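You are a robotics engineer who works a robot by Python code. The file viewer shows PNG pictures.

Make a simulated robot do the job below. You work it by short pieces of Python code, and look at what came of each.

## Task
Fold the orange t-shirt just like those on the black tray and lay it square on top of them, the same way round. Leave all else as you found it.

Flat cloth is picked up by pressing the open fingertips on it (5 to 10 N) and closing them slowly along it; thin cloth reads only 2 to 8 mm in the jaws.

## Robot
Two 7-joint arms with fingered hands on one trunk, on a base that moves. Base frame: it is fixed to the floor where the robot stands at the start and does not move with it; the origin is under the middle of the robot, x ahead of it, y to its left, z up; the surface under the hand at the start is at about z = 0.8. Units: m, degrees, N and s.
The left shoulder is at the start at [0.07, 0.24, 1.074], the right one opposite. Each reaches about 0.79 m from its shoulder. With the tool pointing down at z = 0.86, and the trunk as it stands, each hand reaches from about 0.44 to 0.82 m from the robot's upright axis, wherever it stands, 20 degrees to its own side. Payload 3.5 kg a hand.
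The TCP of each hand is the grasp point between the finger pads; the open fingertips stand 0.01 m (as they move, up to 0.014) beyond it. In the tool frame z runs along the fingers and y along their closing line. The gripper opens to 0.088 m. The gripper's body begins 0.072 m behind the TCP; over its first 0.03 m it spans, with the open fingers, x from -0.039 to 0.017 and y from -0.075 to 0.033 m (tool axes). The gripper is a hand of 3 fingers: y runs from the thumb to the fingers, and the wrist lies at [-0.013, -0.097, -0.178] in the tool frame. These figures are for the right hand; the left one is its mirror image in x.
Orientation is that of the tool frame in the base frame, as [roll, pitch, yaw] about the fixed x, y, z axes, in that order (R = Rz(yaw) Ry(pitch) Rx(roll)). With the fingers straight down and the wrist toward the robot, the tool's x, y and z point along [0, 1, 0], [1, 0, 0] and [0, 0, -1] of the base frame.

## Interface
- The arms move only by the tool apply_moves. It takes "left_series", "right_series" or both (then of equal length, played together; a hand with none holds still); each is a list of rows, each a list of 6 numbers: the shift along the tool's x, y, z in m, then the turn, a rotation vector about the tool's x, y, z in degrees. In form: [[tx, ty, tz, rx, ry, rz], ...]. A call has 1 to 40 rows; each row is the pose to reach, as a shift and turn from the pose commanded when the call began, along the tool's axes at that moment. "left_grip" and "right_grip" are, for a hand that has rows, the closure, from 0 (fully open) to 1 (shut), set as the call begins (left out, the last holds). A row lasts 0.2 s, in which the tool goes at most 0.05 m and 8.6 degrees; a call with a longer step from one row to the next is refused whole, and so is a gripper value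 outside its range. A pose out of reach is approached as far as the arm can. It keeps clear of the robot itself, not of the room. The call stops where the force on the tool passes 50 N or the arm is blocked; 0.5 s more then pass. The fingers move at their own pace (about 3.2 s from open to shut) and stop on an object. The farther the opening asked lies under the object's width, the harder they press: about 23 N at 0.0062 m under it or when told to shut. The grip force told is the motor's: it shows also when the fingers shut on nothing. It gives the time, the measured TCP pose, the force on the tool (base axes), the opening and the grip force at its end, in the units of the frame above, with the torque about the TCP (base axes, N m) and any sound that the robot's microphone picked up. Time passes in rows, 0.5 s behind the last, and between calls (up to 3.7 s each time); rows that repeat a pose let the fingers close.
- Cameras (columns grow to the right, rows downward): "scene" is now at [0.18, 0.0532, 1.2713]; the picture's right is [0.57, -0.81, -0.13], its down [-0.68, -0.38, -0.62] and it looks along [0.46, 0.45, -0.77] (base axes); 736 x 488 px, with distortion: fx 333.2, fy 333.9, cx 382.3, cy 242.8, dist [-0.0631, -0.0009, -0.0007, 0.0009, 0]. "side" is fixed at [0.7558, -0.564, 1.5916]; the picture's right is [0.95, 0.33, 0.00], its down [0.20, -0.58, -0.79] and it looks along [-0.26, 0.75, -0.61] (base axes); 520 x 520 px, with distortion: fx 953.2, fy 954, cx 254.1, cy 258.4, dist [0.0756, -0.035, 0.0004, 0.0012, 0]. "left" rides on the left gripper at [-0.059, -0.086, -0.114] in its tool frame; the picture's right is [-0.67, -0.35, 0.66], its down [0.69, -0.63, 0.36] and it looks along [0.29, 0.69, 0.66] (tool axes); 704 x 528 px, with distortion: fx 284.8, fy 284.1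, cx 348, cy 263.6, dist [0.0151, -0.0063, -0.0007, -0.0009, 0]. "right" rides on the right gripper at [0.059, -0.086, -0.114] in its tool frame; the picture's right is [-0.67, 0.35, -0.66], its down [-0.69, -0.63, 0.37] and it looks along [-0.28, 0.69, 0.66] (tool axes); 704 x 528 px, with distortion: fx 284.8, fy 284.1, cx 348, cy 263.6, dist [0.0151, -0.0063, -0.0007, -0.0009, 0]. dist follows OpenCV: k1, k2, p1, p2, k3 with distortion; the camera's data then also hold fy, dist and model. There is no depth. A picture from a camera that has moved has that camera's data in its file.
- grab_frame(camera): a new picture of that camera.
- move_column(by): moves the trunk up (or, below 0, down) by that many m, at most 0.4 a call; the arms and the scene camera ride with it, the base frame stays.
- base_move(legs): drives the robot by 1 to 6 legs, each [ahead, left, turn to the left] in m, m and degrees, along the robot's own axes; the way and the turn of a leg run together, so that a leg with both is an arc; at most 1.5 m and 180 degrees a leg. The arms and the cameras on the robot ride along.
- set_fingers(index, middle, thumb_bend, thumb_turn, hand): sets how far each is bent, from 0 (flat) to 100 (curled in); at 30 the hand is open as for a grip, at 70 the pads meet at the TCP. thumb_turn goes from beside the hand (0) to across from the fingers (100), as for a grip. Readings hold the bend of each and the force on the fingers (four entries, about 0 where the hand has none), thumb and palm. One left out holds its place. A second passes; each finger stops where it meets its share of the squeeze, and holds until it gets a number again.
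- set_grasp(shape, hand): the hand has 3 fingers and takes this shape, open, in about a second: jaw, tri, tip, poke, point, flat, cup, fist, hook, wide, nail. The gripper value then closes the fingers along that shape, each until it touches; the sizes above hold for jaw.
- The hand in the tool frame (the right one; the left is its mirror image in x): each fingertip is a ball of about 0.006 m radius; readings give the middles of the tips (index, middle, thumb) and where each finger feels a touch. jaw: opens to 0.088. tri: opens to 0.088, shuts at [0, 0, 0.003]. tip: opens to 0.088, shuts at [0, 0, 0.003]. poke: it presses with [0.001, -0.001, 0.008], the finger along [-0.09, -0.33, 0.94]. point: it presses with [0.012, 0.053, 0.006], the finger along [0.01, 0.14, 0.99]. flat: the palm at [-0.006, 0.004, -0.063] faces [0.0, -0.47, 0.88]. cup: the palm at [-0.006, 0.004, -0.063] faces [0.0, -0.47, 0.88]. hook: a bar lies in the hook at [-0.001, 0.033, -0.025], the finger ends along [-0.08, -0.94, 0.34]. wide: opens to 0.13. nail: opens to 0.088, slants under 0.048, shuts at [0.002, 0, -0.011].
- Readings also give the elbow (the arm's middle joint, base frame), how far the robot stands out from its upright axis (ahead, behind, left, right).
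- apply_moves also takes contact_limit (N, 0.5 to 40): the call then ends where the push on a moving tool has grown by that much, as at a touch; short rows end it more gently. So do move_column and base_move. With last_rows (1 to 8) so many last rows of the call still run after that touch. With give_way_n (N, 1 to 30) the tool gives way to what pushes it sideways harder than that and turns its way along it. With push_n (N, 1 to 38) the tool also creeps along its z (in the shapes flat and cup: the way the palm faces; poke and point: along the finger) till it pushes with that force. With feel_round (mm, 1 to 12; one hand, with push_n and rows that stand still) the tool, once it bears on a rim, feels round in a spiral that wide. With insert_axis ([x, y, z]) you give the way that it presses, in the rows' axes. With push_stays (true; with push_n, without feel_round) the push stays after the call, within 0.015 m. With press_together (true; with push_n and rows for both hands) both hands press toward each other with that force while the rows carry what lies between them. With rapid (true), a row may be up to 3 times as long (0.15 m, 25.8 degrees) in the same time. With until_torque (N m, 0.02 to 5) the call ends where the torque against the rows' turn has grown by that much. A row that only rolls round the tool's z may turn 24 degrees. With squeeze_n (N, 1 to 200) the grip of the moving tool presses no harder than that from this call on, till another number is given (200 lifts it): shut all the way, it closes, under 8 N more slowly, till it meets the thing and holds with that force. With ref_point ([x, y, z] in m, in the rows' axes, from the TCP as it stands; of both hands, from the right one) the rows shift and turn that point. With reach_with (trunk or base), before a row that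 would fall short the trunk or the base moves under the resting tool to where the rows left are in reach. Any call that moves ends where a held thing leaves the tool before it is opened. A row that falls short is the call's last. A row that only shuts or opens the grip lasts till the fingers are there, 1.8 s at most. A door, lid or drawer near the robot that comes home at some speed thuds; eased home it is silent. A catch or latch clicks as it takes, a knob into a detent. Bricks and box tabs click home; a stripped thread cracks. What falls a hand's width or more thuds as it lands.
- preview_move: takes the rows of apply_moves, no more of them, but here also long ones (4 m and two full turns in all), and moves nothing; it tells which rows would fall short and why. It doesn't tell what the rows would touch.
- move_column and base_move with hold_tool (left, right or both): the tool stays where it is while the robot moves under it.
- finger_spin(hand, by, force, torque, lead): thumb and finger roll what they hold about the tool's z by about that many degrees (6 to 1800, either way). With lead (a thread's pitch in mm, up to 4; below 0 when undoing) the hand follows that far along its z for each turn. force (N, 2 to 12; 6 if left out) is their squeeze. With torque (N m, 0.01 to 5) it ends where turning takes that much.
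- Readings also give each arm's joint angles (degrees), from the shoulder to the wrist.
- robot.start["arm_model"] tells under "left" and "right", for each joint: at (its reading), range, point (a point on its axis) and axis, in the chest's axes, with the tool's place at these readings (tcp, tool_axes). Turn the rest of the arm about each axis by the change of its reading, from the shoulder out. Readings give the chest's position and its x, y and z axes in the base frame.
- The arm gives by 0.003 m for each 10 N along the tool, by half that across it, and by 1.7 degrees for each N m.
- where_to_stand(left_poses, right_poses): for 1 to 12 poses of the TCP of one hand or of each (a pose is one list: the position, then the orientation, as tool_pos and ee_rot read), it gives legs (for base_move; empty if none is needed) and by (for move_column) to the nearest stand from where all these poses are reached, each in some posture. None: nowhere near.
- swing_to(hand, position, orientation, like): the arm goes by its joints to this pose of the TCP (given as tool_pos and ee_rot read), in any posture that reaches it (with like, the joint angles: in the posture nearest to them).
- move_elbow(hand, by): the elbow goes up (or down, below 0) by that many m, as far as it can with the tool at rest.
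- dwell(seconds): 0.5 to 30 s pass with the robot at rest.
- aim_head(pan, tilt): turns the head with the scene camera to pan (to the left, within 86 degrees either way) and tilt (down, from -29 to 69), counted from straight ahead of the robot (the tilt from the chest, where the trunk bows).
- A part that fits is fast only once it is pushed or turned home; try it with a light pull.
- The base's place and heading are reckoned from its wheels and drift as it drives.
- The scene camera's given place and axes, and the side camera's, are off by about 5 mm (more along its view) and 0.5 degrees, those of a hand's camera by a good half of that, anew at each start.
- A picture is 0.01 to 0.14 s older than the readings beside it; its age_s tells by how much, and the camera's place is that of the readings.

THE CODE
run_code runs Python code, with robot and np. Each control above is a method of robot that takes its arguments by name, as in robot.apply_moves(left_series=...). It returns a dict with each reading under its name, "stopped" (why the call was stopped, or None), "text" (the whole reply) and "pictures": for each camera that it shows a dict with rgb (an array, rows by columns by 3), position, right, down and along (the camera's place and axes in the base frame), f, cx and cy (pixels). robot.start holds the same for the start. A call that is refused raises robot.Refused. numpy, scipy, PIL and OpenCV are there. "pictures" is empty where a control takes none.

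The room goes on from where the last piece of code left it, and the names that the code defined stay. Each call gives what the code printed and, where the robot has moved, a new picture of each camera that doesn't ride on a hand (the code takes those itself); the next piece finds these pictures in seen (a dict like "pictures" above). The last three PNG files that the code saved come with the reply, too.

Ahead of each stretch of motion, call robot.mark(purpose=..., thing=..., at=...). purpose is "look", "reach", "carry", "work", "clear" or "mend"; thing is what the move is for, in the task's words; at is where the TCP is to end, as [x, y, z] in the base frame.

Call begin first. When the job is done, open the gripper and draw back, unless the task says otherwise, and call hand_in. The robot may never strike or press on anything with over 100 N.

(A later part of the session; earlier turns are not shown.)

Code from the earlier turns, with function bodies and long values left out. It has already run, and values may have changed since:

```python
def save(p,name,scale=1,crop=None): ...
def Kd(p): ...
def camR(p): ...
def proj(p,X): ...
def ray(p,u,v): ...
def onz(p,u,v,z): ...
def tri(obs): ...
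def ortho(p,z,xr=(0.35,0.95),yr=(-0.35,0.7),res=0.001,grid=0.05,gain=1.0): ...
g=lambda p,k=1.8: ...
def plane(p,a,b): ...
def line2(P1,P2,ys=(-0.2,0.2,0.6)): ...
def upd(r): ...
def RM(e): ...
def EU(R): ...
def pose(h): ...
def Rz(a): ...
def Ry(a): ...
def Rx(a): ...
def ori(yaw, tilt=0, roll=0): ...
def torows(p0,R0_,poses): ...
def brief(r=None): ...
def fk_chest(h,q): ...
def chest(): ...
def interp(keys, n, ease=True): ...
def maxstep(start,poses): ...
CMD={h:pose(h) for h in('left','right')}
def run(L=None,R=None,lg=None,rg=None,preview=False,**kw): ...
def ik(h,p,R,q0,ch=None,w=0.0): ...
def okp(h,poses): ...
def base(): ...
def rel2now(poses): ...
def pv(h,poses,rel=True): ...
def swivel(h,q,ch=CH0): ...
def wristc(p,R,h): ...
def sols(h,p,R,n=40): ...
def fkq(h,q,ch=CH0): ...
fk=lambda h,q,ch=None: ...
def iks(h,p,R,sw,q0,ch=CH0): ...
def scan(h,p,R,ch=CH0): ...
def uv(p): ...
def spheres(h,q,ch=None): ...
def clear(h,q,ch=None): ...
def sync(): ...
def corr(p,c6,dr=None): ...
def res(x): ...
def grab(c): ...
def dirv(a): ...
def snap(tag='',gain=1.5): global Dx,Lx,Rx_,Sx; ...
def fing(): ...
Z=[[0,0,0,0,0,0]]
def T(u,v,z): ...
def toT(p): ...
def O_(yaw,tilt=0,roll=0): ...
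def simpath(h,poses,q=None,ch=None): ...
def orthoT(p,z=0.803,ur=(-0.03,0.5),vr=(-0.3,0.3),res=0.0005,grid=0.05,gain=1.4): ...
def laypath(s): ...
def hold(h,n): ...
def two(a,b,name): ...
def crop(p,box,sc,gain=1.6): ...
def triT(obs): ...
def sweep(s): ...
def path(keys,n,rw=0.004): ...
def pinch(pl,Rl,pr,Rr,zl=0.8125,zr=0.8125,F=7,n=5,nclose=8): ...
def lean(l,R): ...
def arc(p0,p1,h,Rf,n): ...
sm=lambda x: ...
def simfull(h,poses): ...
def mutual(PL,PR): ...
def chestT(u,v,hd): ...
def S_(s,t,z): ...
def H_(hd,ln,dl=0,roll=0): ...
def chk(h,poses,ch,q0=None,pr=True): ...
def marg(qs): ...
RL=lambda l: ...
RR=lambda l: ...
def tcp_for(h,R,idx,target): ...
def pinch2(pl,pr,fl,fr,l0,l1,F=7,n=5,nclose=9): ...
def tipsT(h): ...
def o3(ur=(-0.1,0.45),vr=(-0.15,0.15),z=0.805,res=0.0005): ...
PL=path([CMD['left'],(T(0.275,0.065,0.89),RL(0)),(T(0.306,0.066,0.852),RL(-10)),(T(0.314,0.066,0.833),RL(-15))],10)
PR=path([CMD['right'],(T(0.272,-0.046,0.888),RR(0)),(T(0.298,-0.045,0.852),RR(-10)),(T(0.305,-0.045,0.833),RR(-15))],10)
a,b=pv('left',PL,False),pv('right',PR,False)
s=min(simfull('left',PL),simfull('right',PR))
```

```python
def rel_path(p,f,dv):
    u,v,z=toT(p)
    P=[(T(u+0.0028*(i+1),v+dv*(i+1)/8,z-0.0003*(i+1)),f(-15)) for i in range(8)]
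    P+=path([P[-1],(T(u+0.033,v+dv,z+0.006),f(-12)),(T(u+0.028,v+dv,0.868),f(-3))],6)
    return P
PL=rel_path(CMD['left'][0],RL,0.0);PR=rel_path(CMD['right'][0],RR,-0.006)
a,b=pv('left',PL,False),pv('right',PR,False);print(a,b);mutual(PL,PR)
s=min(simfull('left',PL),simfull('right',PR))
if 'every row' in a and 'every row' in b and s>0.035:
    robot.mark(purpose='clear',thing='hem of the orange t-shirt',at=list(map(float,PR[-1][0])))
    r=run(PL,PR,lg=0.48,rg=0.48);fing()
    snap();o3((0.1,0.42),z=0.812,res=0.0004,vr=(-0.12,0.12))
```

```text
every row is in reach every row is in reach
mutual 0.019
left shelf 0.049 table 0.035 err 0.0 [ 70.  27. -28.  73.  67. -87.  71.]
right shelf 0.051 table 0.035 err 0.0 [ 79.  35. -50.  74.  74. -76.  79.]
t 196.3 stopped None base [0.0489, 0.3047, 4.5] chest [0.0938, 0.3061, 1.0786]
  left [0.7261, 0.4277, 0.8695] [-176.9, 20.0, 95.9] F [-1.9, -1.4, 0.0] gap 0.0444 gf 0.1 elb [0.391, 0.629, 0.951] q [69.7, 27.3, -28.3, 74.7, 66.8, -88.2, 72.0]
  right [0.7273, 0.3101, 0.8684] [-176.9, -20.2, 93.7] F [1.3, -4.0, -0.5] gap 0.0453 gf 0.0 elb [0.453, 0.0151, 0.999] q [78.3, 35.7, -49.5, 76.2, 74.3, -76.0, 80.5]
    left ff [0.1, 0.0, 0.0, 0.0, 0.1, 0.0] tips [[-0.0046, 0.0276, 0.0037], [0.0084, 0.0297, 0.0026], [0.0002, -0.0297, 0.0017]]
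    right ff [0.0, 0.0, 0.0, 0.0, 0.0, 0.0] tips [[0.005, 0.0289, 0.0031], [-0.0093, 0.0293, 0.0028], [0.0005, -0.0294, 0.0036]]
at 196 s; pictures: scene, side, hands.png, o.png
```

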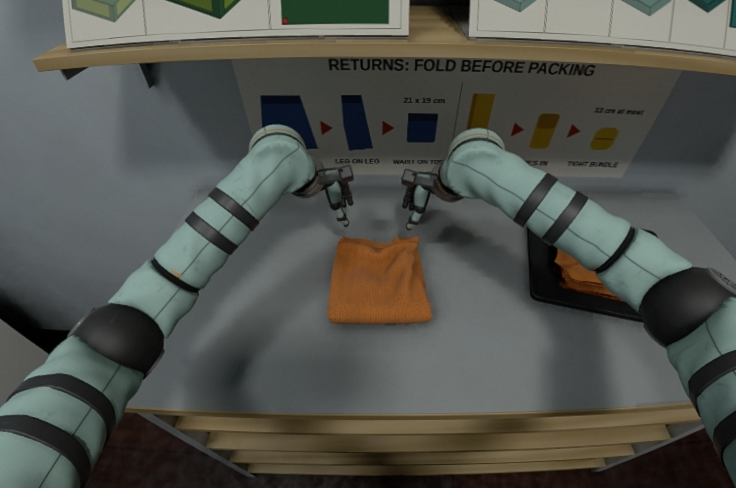

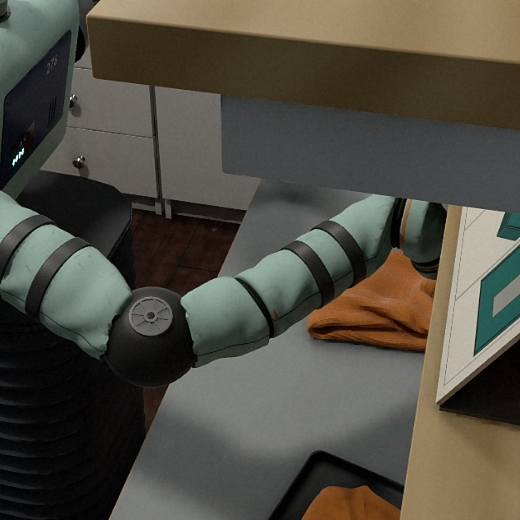

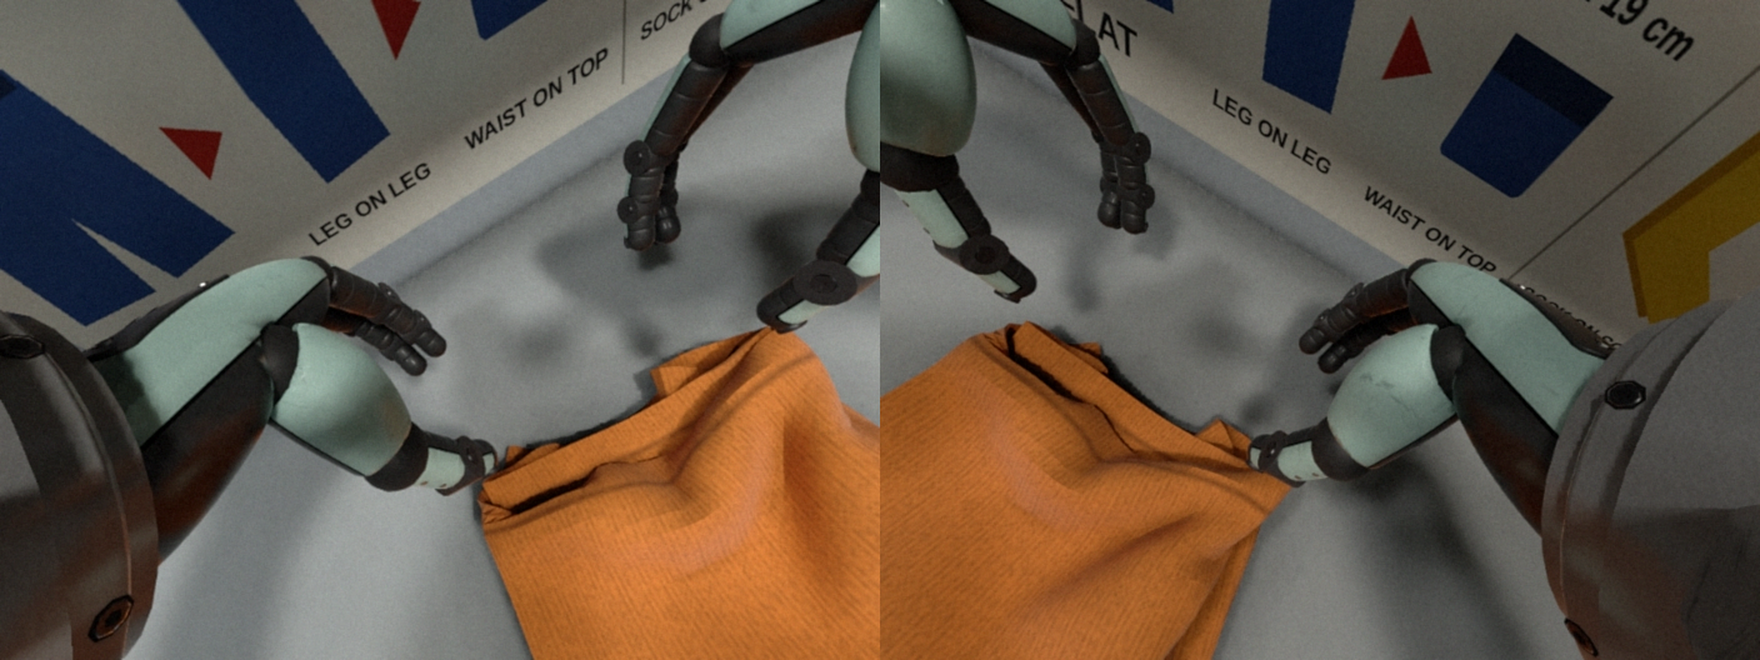

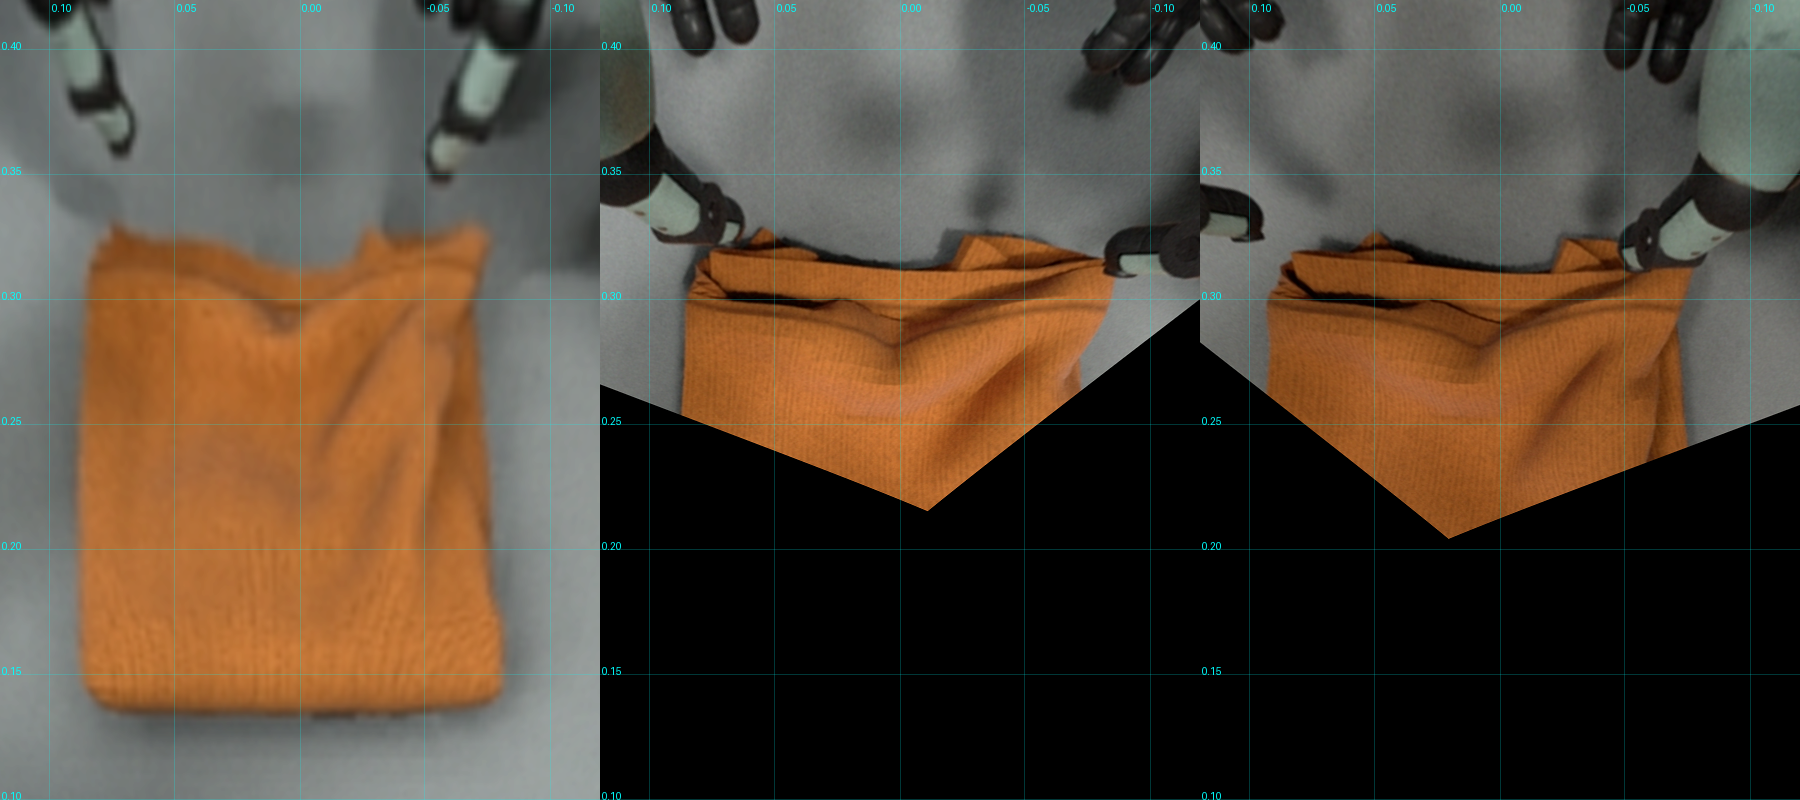

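```python
RL2=lambda l: lean(l,O_(0,0,-15)); RR2=lambda l: lean(l,O_(0,0,15))
sync()
pl=tcp_for('left',RL2(-13),2,T(0.284,0.063,0.8245)); pr=tcp_for('right',RR2(-13),2,T(0.285,-0.051,0.8245))
print(toT(pl),toT(pr))
for h,p,R in(('left',pl,RL2(-13)),('right',pr,RR2(-13))): print([np.round(toT(p+R@t),4) for t in tipsT(h)])
def close_rows(h,p,R,l0,n=11):
    t0=tipsT(h)[2];th=p+R@t0;P=[]
    for i in range(n):
        y=max(-t0[1]-0.00275*(i+1),0.005);d=2*y
        dz=np.interp(d,[0.02,0.03,0.045,0.059],[0.012,0.0135,0.0147,0.0156])
        l=-min(29,np.degrees(np.arcsin(min(1,(dz-0.0023)/d))))
        Ri=lean(min(l-l0,0),R);P.append((th-Ri@np.array([t0[0],-y,t0[2]]),Ri))
    return P
PL=path([CMD['left'],(pl+[0,0,0.02],RL2(-11)),(pl,RL2(-13))],7);PR=path([CMD['right'],(pr+[0,0,0.02],RR2(-11)),(pr,RR2(-13))],7)
CL=close_rows('left',pl,RL2(-13),-13);CR=close_rows('right',pr,RR2(-13),-13)
print([np.round(toT(p),3).tolist() for p,R in CL])
print(maxstep(PL[-1],CL))
mutual(PL+CL,PR+CR);simfull('left',PL+CL);simfull('right',PR+CR)
run(PL+CL,PR+CR,preview=True);
```

```text
[0.3133 0.0632 0.8195] [ 0.3144 -0.0524  0.8211]
[array([0.3397, 0.0578, 0.8109]), array([0.3412, 0.0707, 0.8082]), array([0.284 , 0.063 , 0.8245])]
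[array([ 0.3422, -0.0468,  0.813 ]), array([ 0.3418, -0.0607,  0.8096]), array([ 0.285 , -0.051 ,  0.8245])]
[[0.311, 0.063, 0.82], [0.308, 0.063, 0.82], [0.305, 0.063, 0.82], [0.302, 0.063, 0.82], [0.3, 0.063, 0.82], [0.297, 0.063, 0.821], [0.294, 0.063, 0.821], [0.292, 0.063, 0.822], [0.289, 0.063, 0.824], [0.289, 0.063, 0.824], [0.289, 0.063, 0.824]]
(np.float64(0.0027784709430267638), np.float64(4.256381464403509))
mutual 0.001
left shelf 0.049 table 0.014 err 0.0 [  75.   22.  -30.   58.   87. -110.   77.]
right shelf 0.052 table 0.015 err 0.0 [ 84.  27. -51.  54.  99. -96.  76.]
every row is in reach
left fingertips at the last pose, as now bent (base frame): [[0.7, 0.418, 0.808], [0.698, 0.431, 0.805], [0.649, 0.418, 0.836]]
right fingertips at the last pose, as now bent (base frame): [[0.711, 0.314, 0.811], [0.71, 0.3, 0.808], [0.659, 0.305, 0.838]]
at 196 s; pictures: scene, side
```

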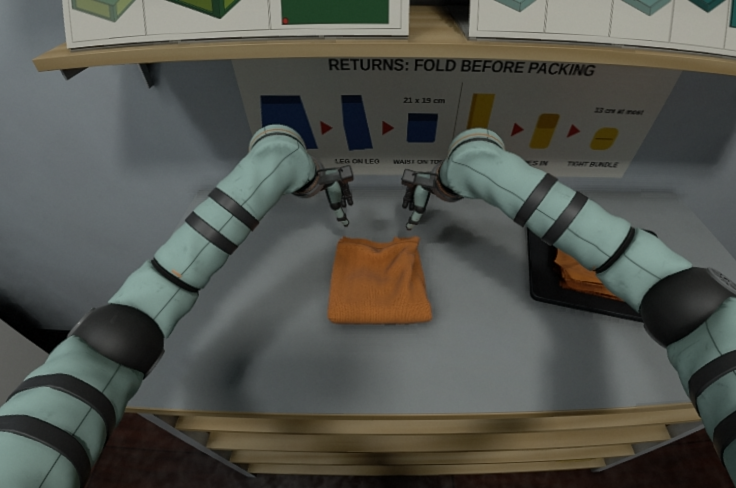

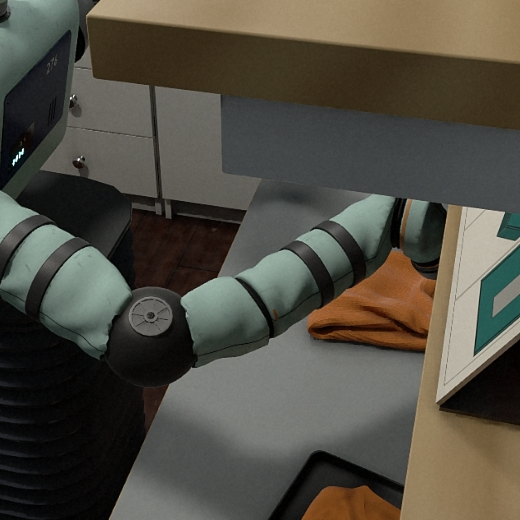

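```python
PL=path([CMD['left'],(pl+[0,0,0.027],RL2(-11)),(pl,RL2(-13))],7);PR=path([CMD['right'],(pr+[0,0,0.027],RR2(-11)),(pr,RR2(-13))],7)
robot.mark(purpose='reach',thing='shoulder corners of the folded orange t-shirt',at=list(map(float,pr)))
run(PL,PR)
r=upd(robot.apply_moves(left_series=Z*5,right_series=Z*5,push_n=7));brief(r);fing();sync()
for h in('left','right'):
    p,R=pose(h);print([np.round(toT(p+R@t),4) for t in tipsT(h)])
snap();o3((0.2,0.42),z=0.808,res=0.0004,vr=(-0.12,0.12))
```

```text
t 198.6 stopped None base [0.0489, 0.3047, 4.5] chest [0.0939, 0.3062, 1.0785]
  left [0.7001, 0.4235, 0.8193] [-166.6, 14.6, 98.5] F [-1.3, -2.1, 1.0] gap 0.0444 gf 0.1 elb [0.391, 0.616, 0.944] q [69.5, 24.8, -31.3, 70.1, 71.4, -95.7, 74.3]
  right [0.7104, 0.3081, 0.8217] [-166.9, -14.4, 91.7] F [1.6, -2.3, 3.1] gap 0.0453 gf 0.0 elb [0.456, 0.037, 0.994] q [79.1, 31.5, -52.4, 68.5, 81.2, -82.7, 78.2]
t 200.0 stopped None base [0.0489, 0.3047, 4.5] chest [0.0928, 0.3063, 1.0788]
  left [0.7002, 0.423, 0.8177] [-167.2, 14.5, 98.4] F [0.8, 0.5, 7.6] gap 0.0451 gf 0.1 elb [0.39, 0.615, 0.943] q [69.3, 24.6, -31.5, 70.0, 70.5, -95.0, 74.1]
  right [0.7088, 0.3092, 0.818] [-167.0, -14.4, 91.7] F [2.9, -2.2, 4.3] gap 0.0453 gf 0.0 elb [0.455, 0.038, 0.991] q [78.8, 31.3, -52.6, 68.4, 80.6, -82.1, 78.2]
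    left ff [0.0, 6.9, 0.0, 0.0, 0.0, 0.0] tips [[-0.0046, 0.0276, 0.0037], [0.0095, 0.0279, 0.0028], [0.0002, -0.0297, 0.0017]]
    right ff [0.0, 2.7, 0.0, 0.0, 0.0, 0.1] tips [[0.005, 0.0289, 0.0031], [-0.0093, 0.0293, 0.0028], [0.0005, -0.0294, 0.0036]]
[array([0.3407, 0.0581, 0.8094]), array([0.3404, 0.072 , 0.8067]), array([0.2849, 0.063 , 0.8224])]
[array([ 0.3409, -0.0451,  0.81  ]), array([ 0.3406, -0.059 ,  0.8067]), array([ 0.2837, -0.0494,  0.8211])]
at 200 s; pictures: scene, side, hands.png, o.png
```

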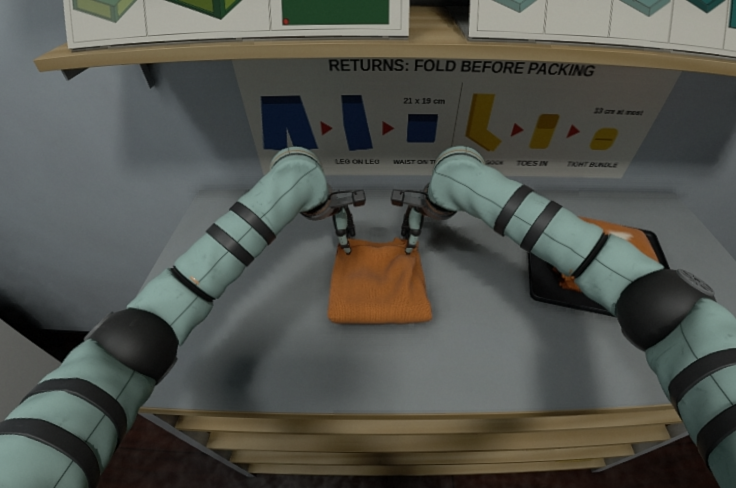

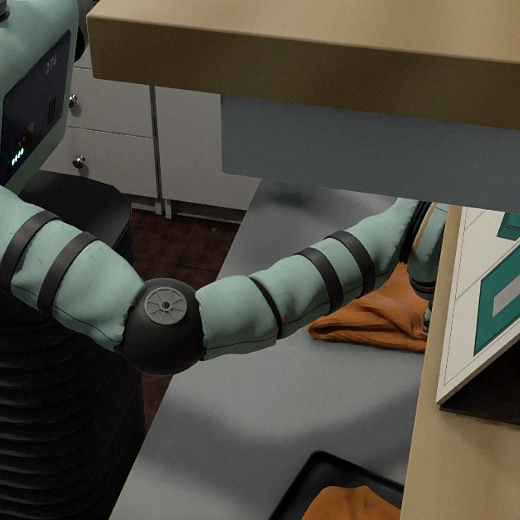

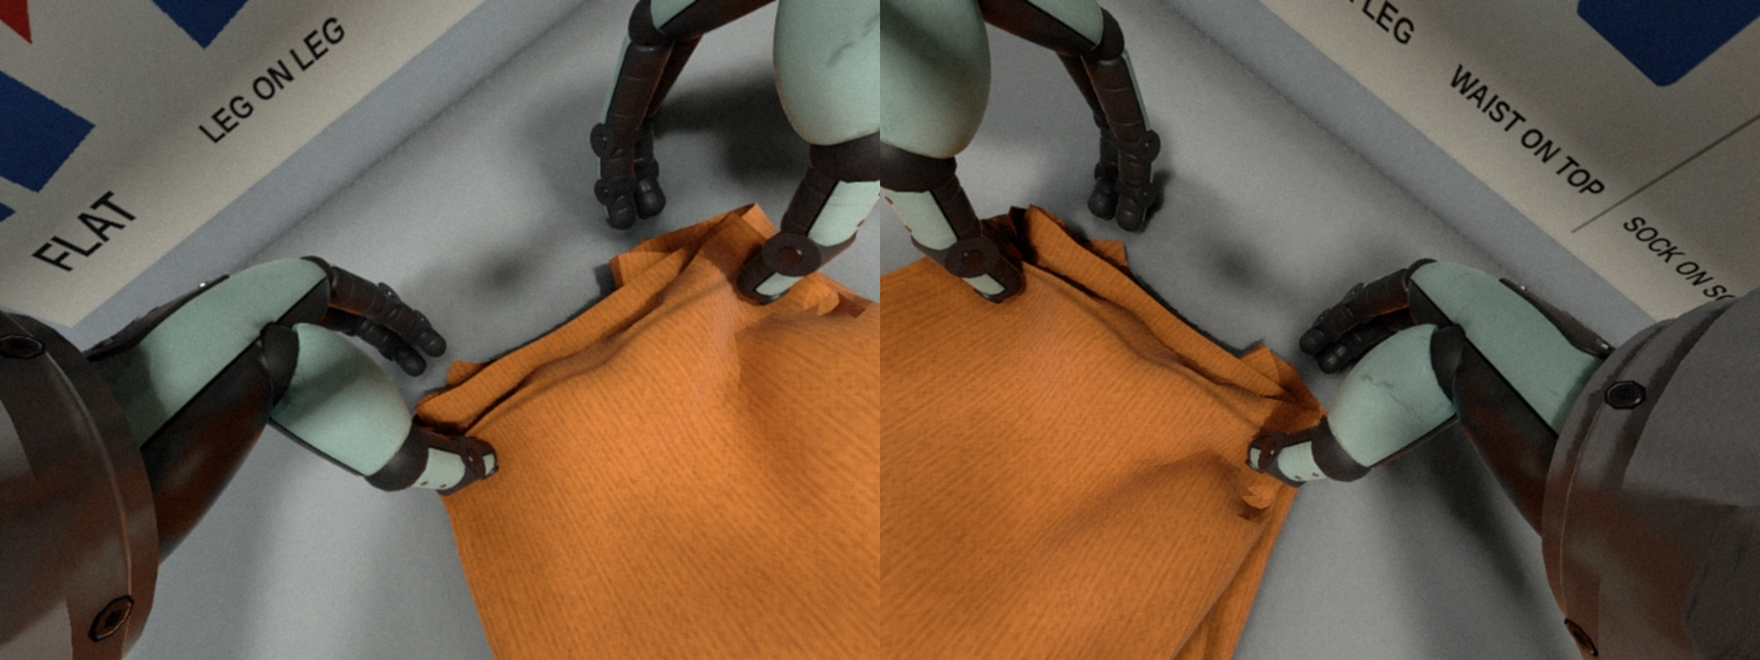

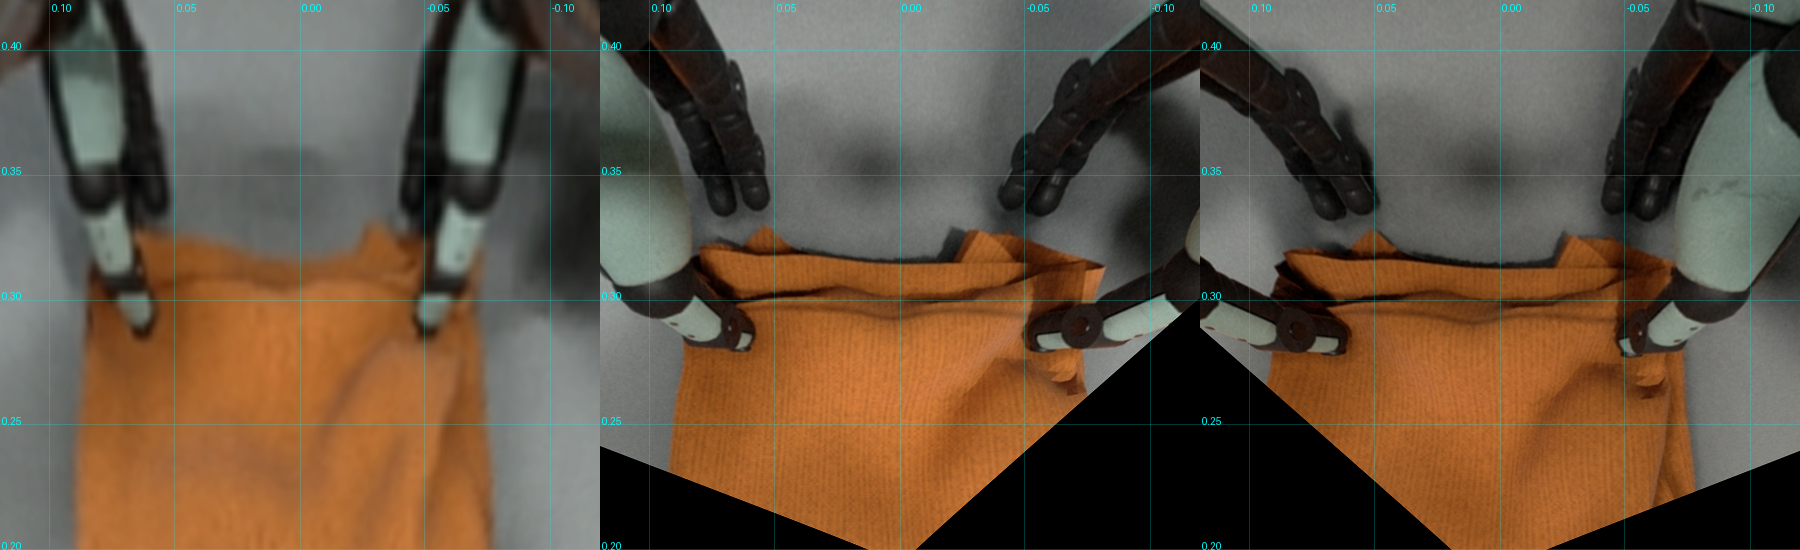

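```python
def close_rows(h,p,R,l0,n=12):
    t0=tipsT(h)[2];th=p+R@t0;P=[]
    for i in range(n):
        y=max(-t0[1]-0.00275*(i+1),0.005);d=2*y
        dz=np.interp(d,[0.02,0.03,0.045,0.059],[0.011,0.0122,0.0135,0.0145])
        l=-min(28,np.degrees(np.arcsin(min(1,(dz-0.0023)/d))))
        Ri=lean(min(l-l0,0),R);P.append((th+[0,0,-0.0035*min(1,(i+1)/8)]-Ri@np.array([t0[0],-y,t0[2]]),Ri))
    return P
CL=close_rows('left',*CMD['left'],-12.5);CR=close_rows('right',*CMD['right'],-12.5)
robot.mark(purpose='reach',thing='shoulder corners of the folded orange t-shirt',at=list(map(float,CR[-1][0])))
r=run(CL,CR,lg=1,rg=1,push_n=7);fing();sync()
for h in('left','right'):
    p,R=pose(h);print([np.round(toT(p+R@t),4) for t in tipsT(h)])
snap()
```

```text
t 202.9 stopped None base [0.0489, 0.3047, 4.5] chest [0.0931, 0.306, 1.0787]
  left [0.6729, 0.4186, 0.8121] [-150.9, 13.1, 102.2] F [-0.9, 0.2, 4.7] gap 0.0 gf 23.5 elb [0.403, 0.596, 0.959] q [73.5, 22.0, -30.4, 60.0, 85.5, -108.8, 78.0]
  right [0.6841, 0.3077, 0.815] [-150.8, -13.1, 87.9] F [1.0, -3.7, 3.0] gap 0.0 gf 23.2 elb [0.461, 0.064, 1.002] q [82.2, 27.3, -51.5, 56.9, 97.7, -95.1, 77.0]
    left ff [0.0, 0.0, 0.0, 0.0, 0.0, 0.1] tips [[-0.006, 0.0021, 0.0038], [0.0113, 0.002, 0.0033], [0.0, -0.0107, 0.0035]]
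    right ff [0.0, 0.0, 0.0, 0.1, 0.0, 0.1] tips [[0.005, 0.0041, 0.0039], [-0.0109, 0.0038, 0.0041], [0.0006, -0.009, 0.0039]]
[array([0.2875, 0.0546, 0.8092]), array([0.2855, 0.0714, 0.8058]), array([0.2757, 0.0604, 0.8142])]
[array([ 0.2908, -0.0443,  0.8109]), array([ 0.2885, -0.0596,  0.8072]), array([ 0.2787, -0.0486,  0.8161])]
at 203 s; pictures: scene, side, hands.png
```

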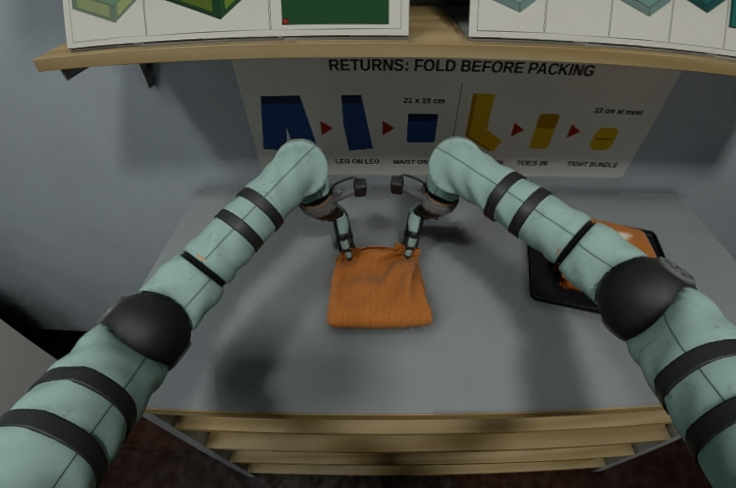

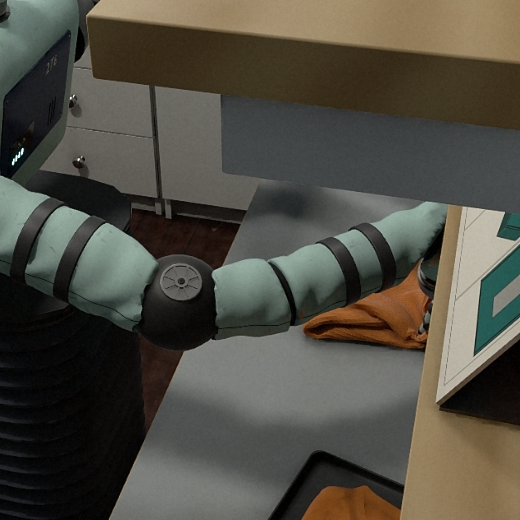

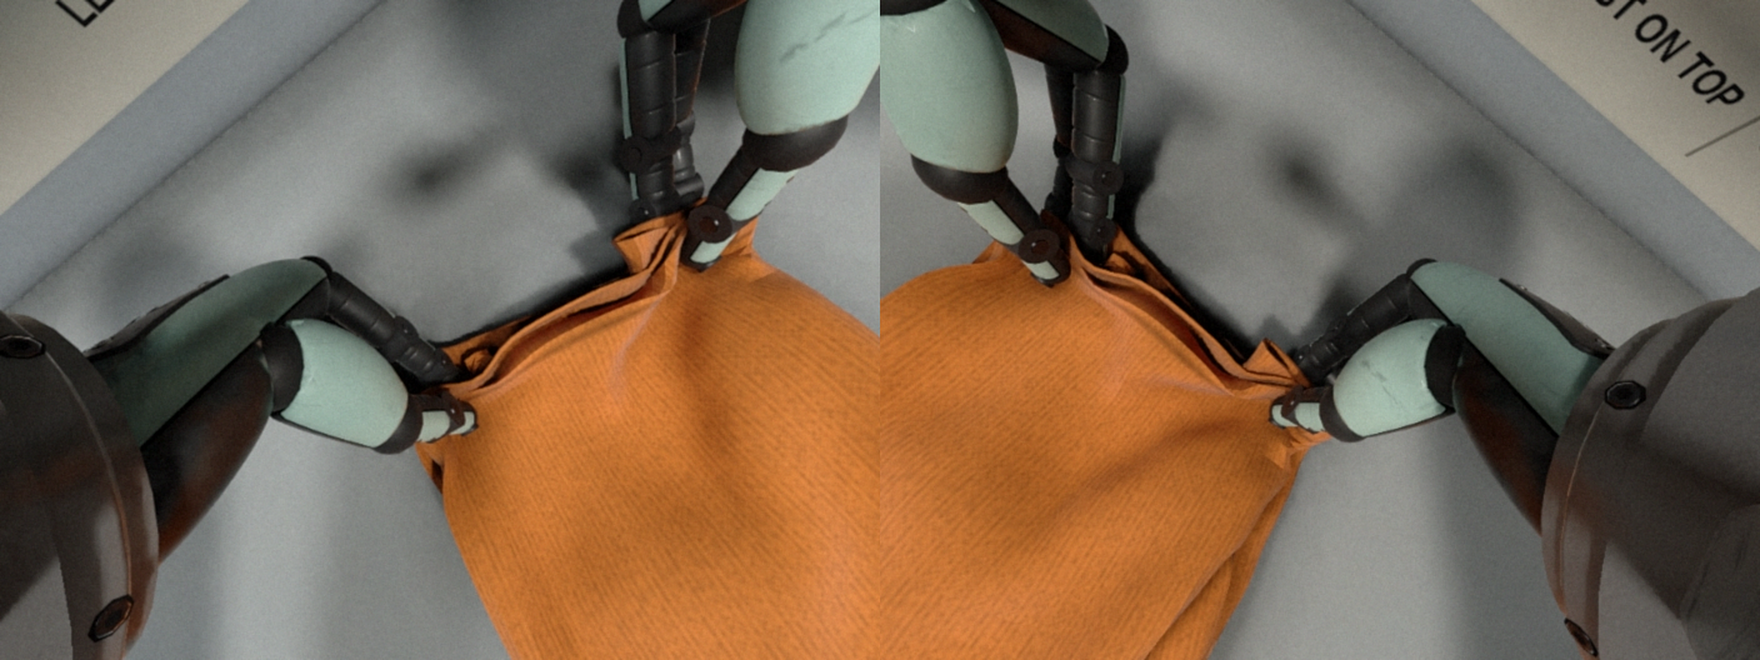

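```python
sync()
print(toT(CMD['left'][0]),toT(CMD['right'][0]))
PL=path([CMD['left'],(T(0.283,0.062,0.85),RL2(-15)),(T(0.262,0.064,0.895),RL2(5))],8)
PR=path([CMD['right'],(T(0.285,-0.051,0.85),RR2(-15)),(T(0.263,-0.052,0.895),RR2(5))],8)
print(maxstep(CMD['left'],PL))
a,b=pv('left',PL,False),pv('right',PR,False);print(a,b);mutual(PL,PR)
s=min(simfull('left',PL),simfull('right',PR))
if 'every row' in a and 'every row' in b and s>0.035:
    robot.mark(purpose='carry',thing='folded orange t-shirt',at=list(map(float,PR[-1][0])))
    r=run(PL,PR);fing()
    snap();crop(Dx,(270,200,450,380),6,1.4).save('c.png')
```

```text
[0.2867 0.0613 0.8121] [ 0.2884 -0.0501  0.815 ]
(np.float64(0.014002355317092529), np.float64(5.524686822004139))
every row is in reach every row is in reach
mutual -0.003
left shelf 0.054 table 0.014 err 0.0 [  62.   32.  -30.  103.   63. -103.   89.]
right shelf 0.053 table 0.016 err 0.0 [ 75.  42. -51. 101.  67. -89.  99.]
t 206.9 stopped None base [0.0489, 0.3047, 4.5] chest [0.0932, 0.3061, 1.0786]
  left [0.6475, 0.4191, 0.8936] [175.0, 14.9, 93.4] F [-1.7, -1.4, 0.4] gap 0.0 gf 22.8 elb [0.363, 0.6629, 0.926] q [62.0, 32.5, -30.8, 103.6, 63.6, -102.8, 90.0]
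  right [0.6591, 0.304, 0.8949] [174.8, -14.9, 96.1] F [2.8, -3.2, -2.3] gap 0.0 gf 22.7 elb [0.443, -0.024, 1.001] q [75.6, 43.1, -51.7, 102.2, 67.3, -88.9, 100.1]
    left ff [0.1, 0.0, 0.1, 0.0, 0.1, 0.1] tips [[-0.0063, 0.0023, 0.0044], [0.0098, 0.0022, 0.0032], [-0.0013, -0.0104, 0.0028]]
    right ff [0.1, 0.1, 0.0, 0.0, 0.1, 0.0] tips [[0.0053, 0.0029, 0.0029], [-0.0114, 0.0013, 0.0042], [0.0001, -0.0091, 0.0035]]
at 207 s; pictures: scene, side, hands.png, c.png
```

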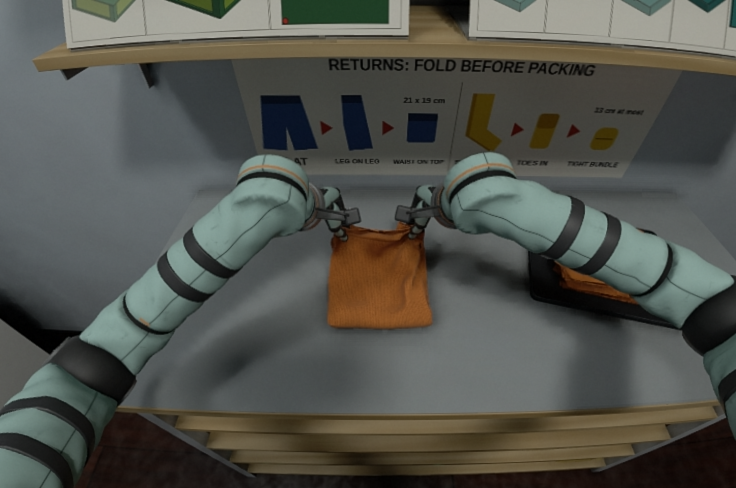

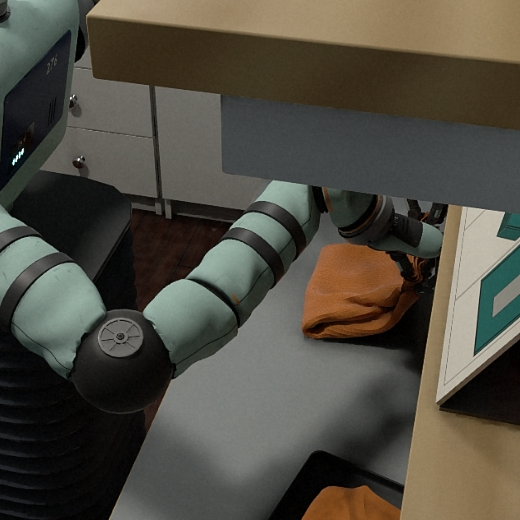

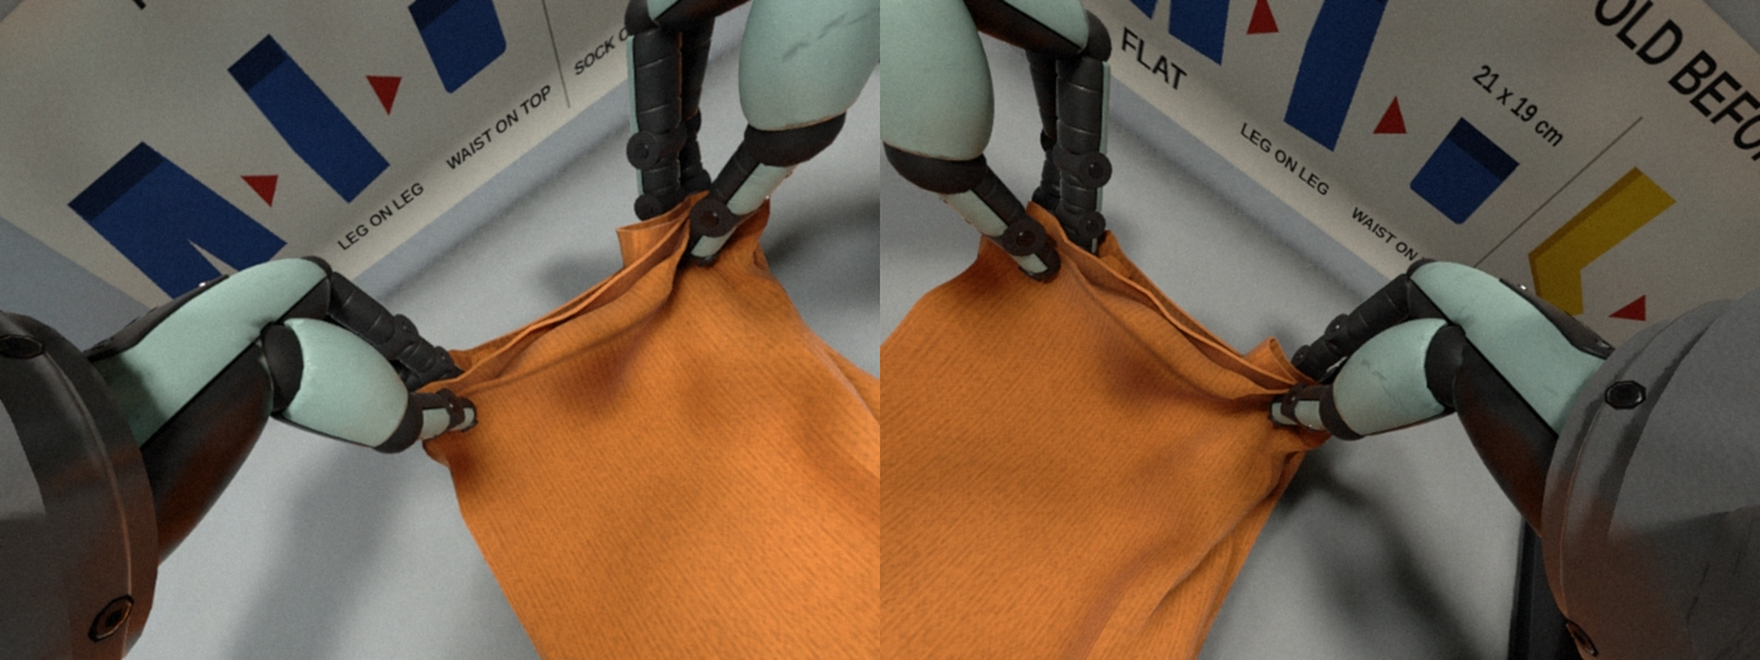

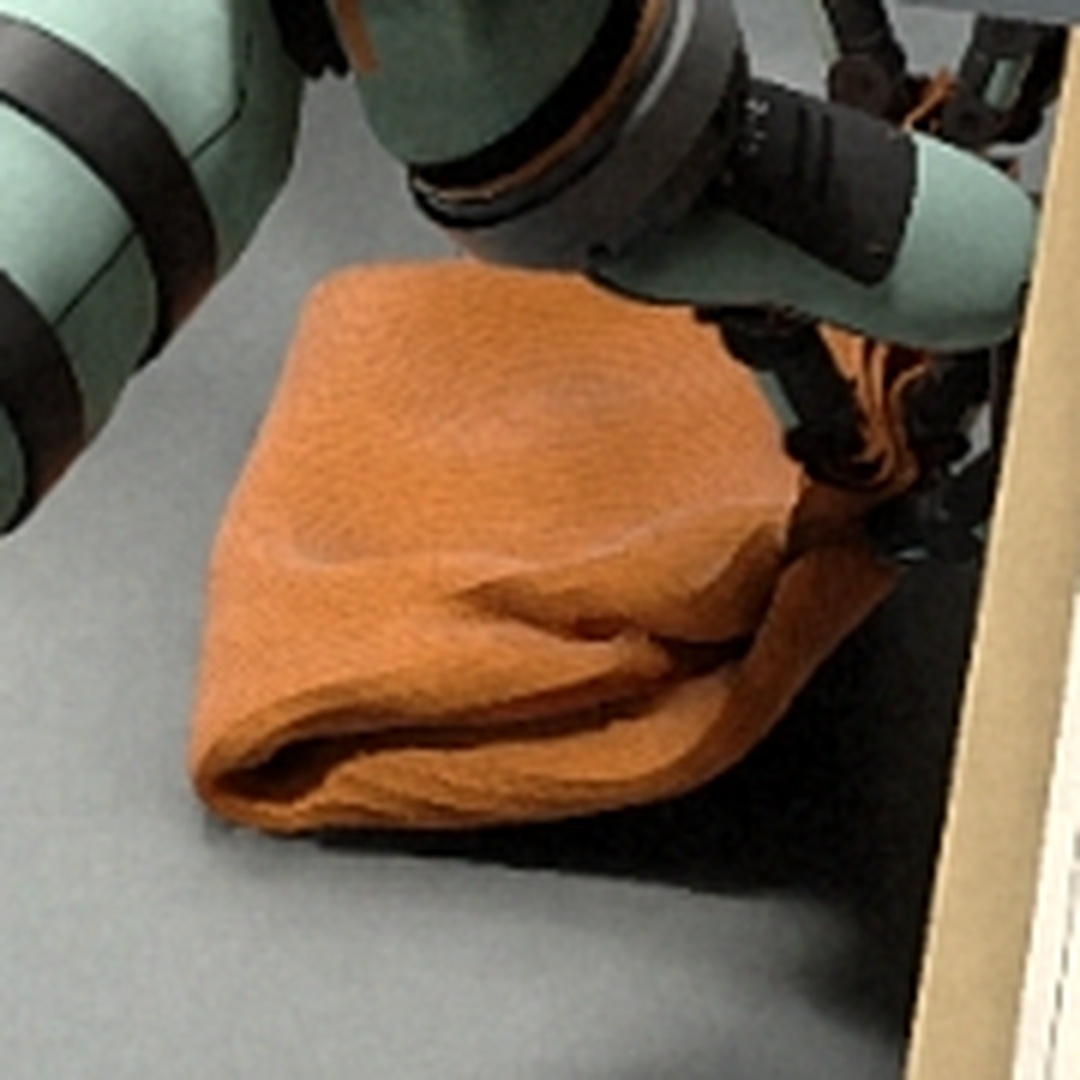

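```python
PL=path([CMD['left'],(T(0.225,0.064,0.955),H_(0,22,0,-14)),(T(0.195,0.064,1.0),H_(0,30,0,-13)),(T(0.19,0.064,1.04),H_(0,34,0,-12))],11)
PR=path([CMD['right'],(T(0.225,-0.052,0.955),H_(0,20,5,17)),(T(0.195,-0.052,1.0),H_(0,27,10,19)),(T(0.19,-0.052,1.04),H_(0,30,14,20))],11)
print(maxstep(CMD['left'],PL))
a,b=pv('left',PL,False),pv('right',PR,False);print(a,b);mutual(PL,PR);mutual(PL[-1:],PR[-1:])
s=min(simfull('left',PL),simfull('right',PR))
if 'every row' in a and 'every row' in b and s>0.035:
    robot.mark(purpose='carry',thing='folded orange t-shirt',at=list(map(float,PR[-1][0])))
    r=run(PL,PR);fing()
    snap();crop(Dx,(220,130,450,380),4.5,1.4).save('c.png')
```

```text
(np.float64(0.021486787907035714), np.float64(4.167521829105021))
every row is in reach every row is in reach
mutual 0.002
mutual 0.028
left shelf 0.064 table 0.058 err 0.0 [  65.   33.  -28.  133.   54. -123.  102.]
right shelf 0.06 table 0.124 err 0.0 [ 78.  56. -43. 129.  63. -87.  96.]
t 209.7 stopped None base [0.0489, 0.3047, 4.5] chest [0.093, 0.3059, 1.0787]
  left [0.5761, 0.4127, 1.0386] [145.7, 10.0, 88.3] F [-1.5, -1.4, -1.7] gap 0.0 gf 23.0 elb [0.372, 0.662, 0.94] q [65.0, 32.9, -28.4, 133.1, 54.6, -124.5, 103.1]
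  right [0.5869, 0.2977, 1.0392] [150.5, -10.3, 116.7] F [0.6, -2.4, -2.2] gap 0.0 gf 22.5 elb [0.427, -0.079, 1.05] q [78.7, 56.2, -43.1, 129.1, 63.0, -87.1, 96.9]
    left ff [0.0, 0.0, 0.0, 0.0, 0.1, 0.1] tips [[-0.0059, 0.0036, 0.0038], [0.0098, 0.0022, 0.0032], [-0.0019, -0.0094, 0.003]]
    right ff [0.0, 0.0, 0.0, 0.0, 0.0, 0.0] tips [[0.0049, 0.0046, 0.0037], [-0.0114, 0.0013, 0.0042], [0.0013, -0.008, 0.0037]]
at 210 s; pictures: scene, side, hands.png, c.png
```

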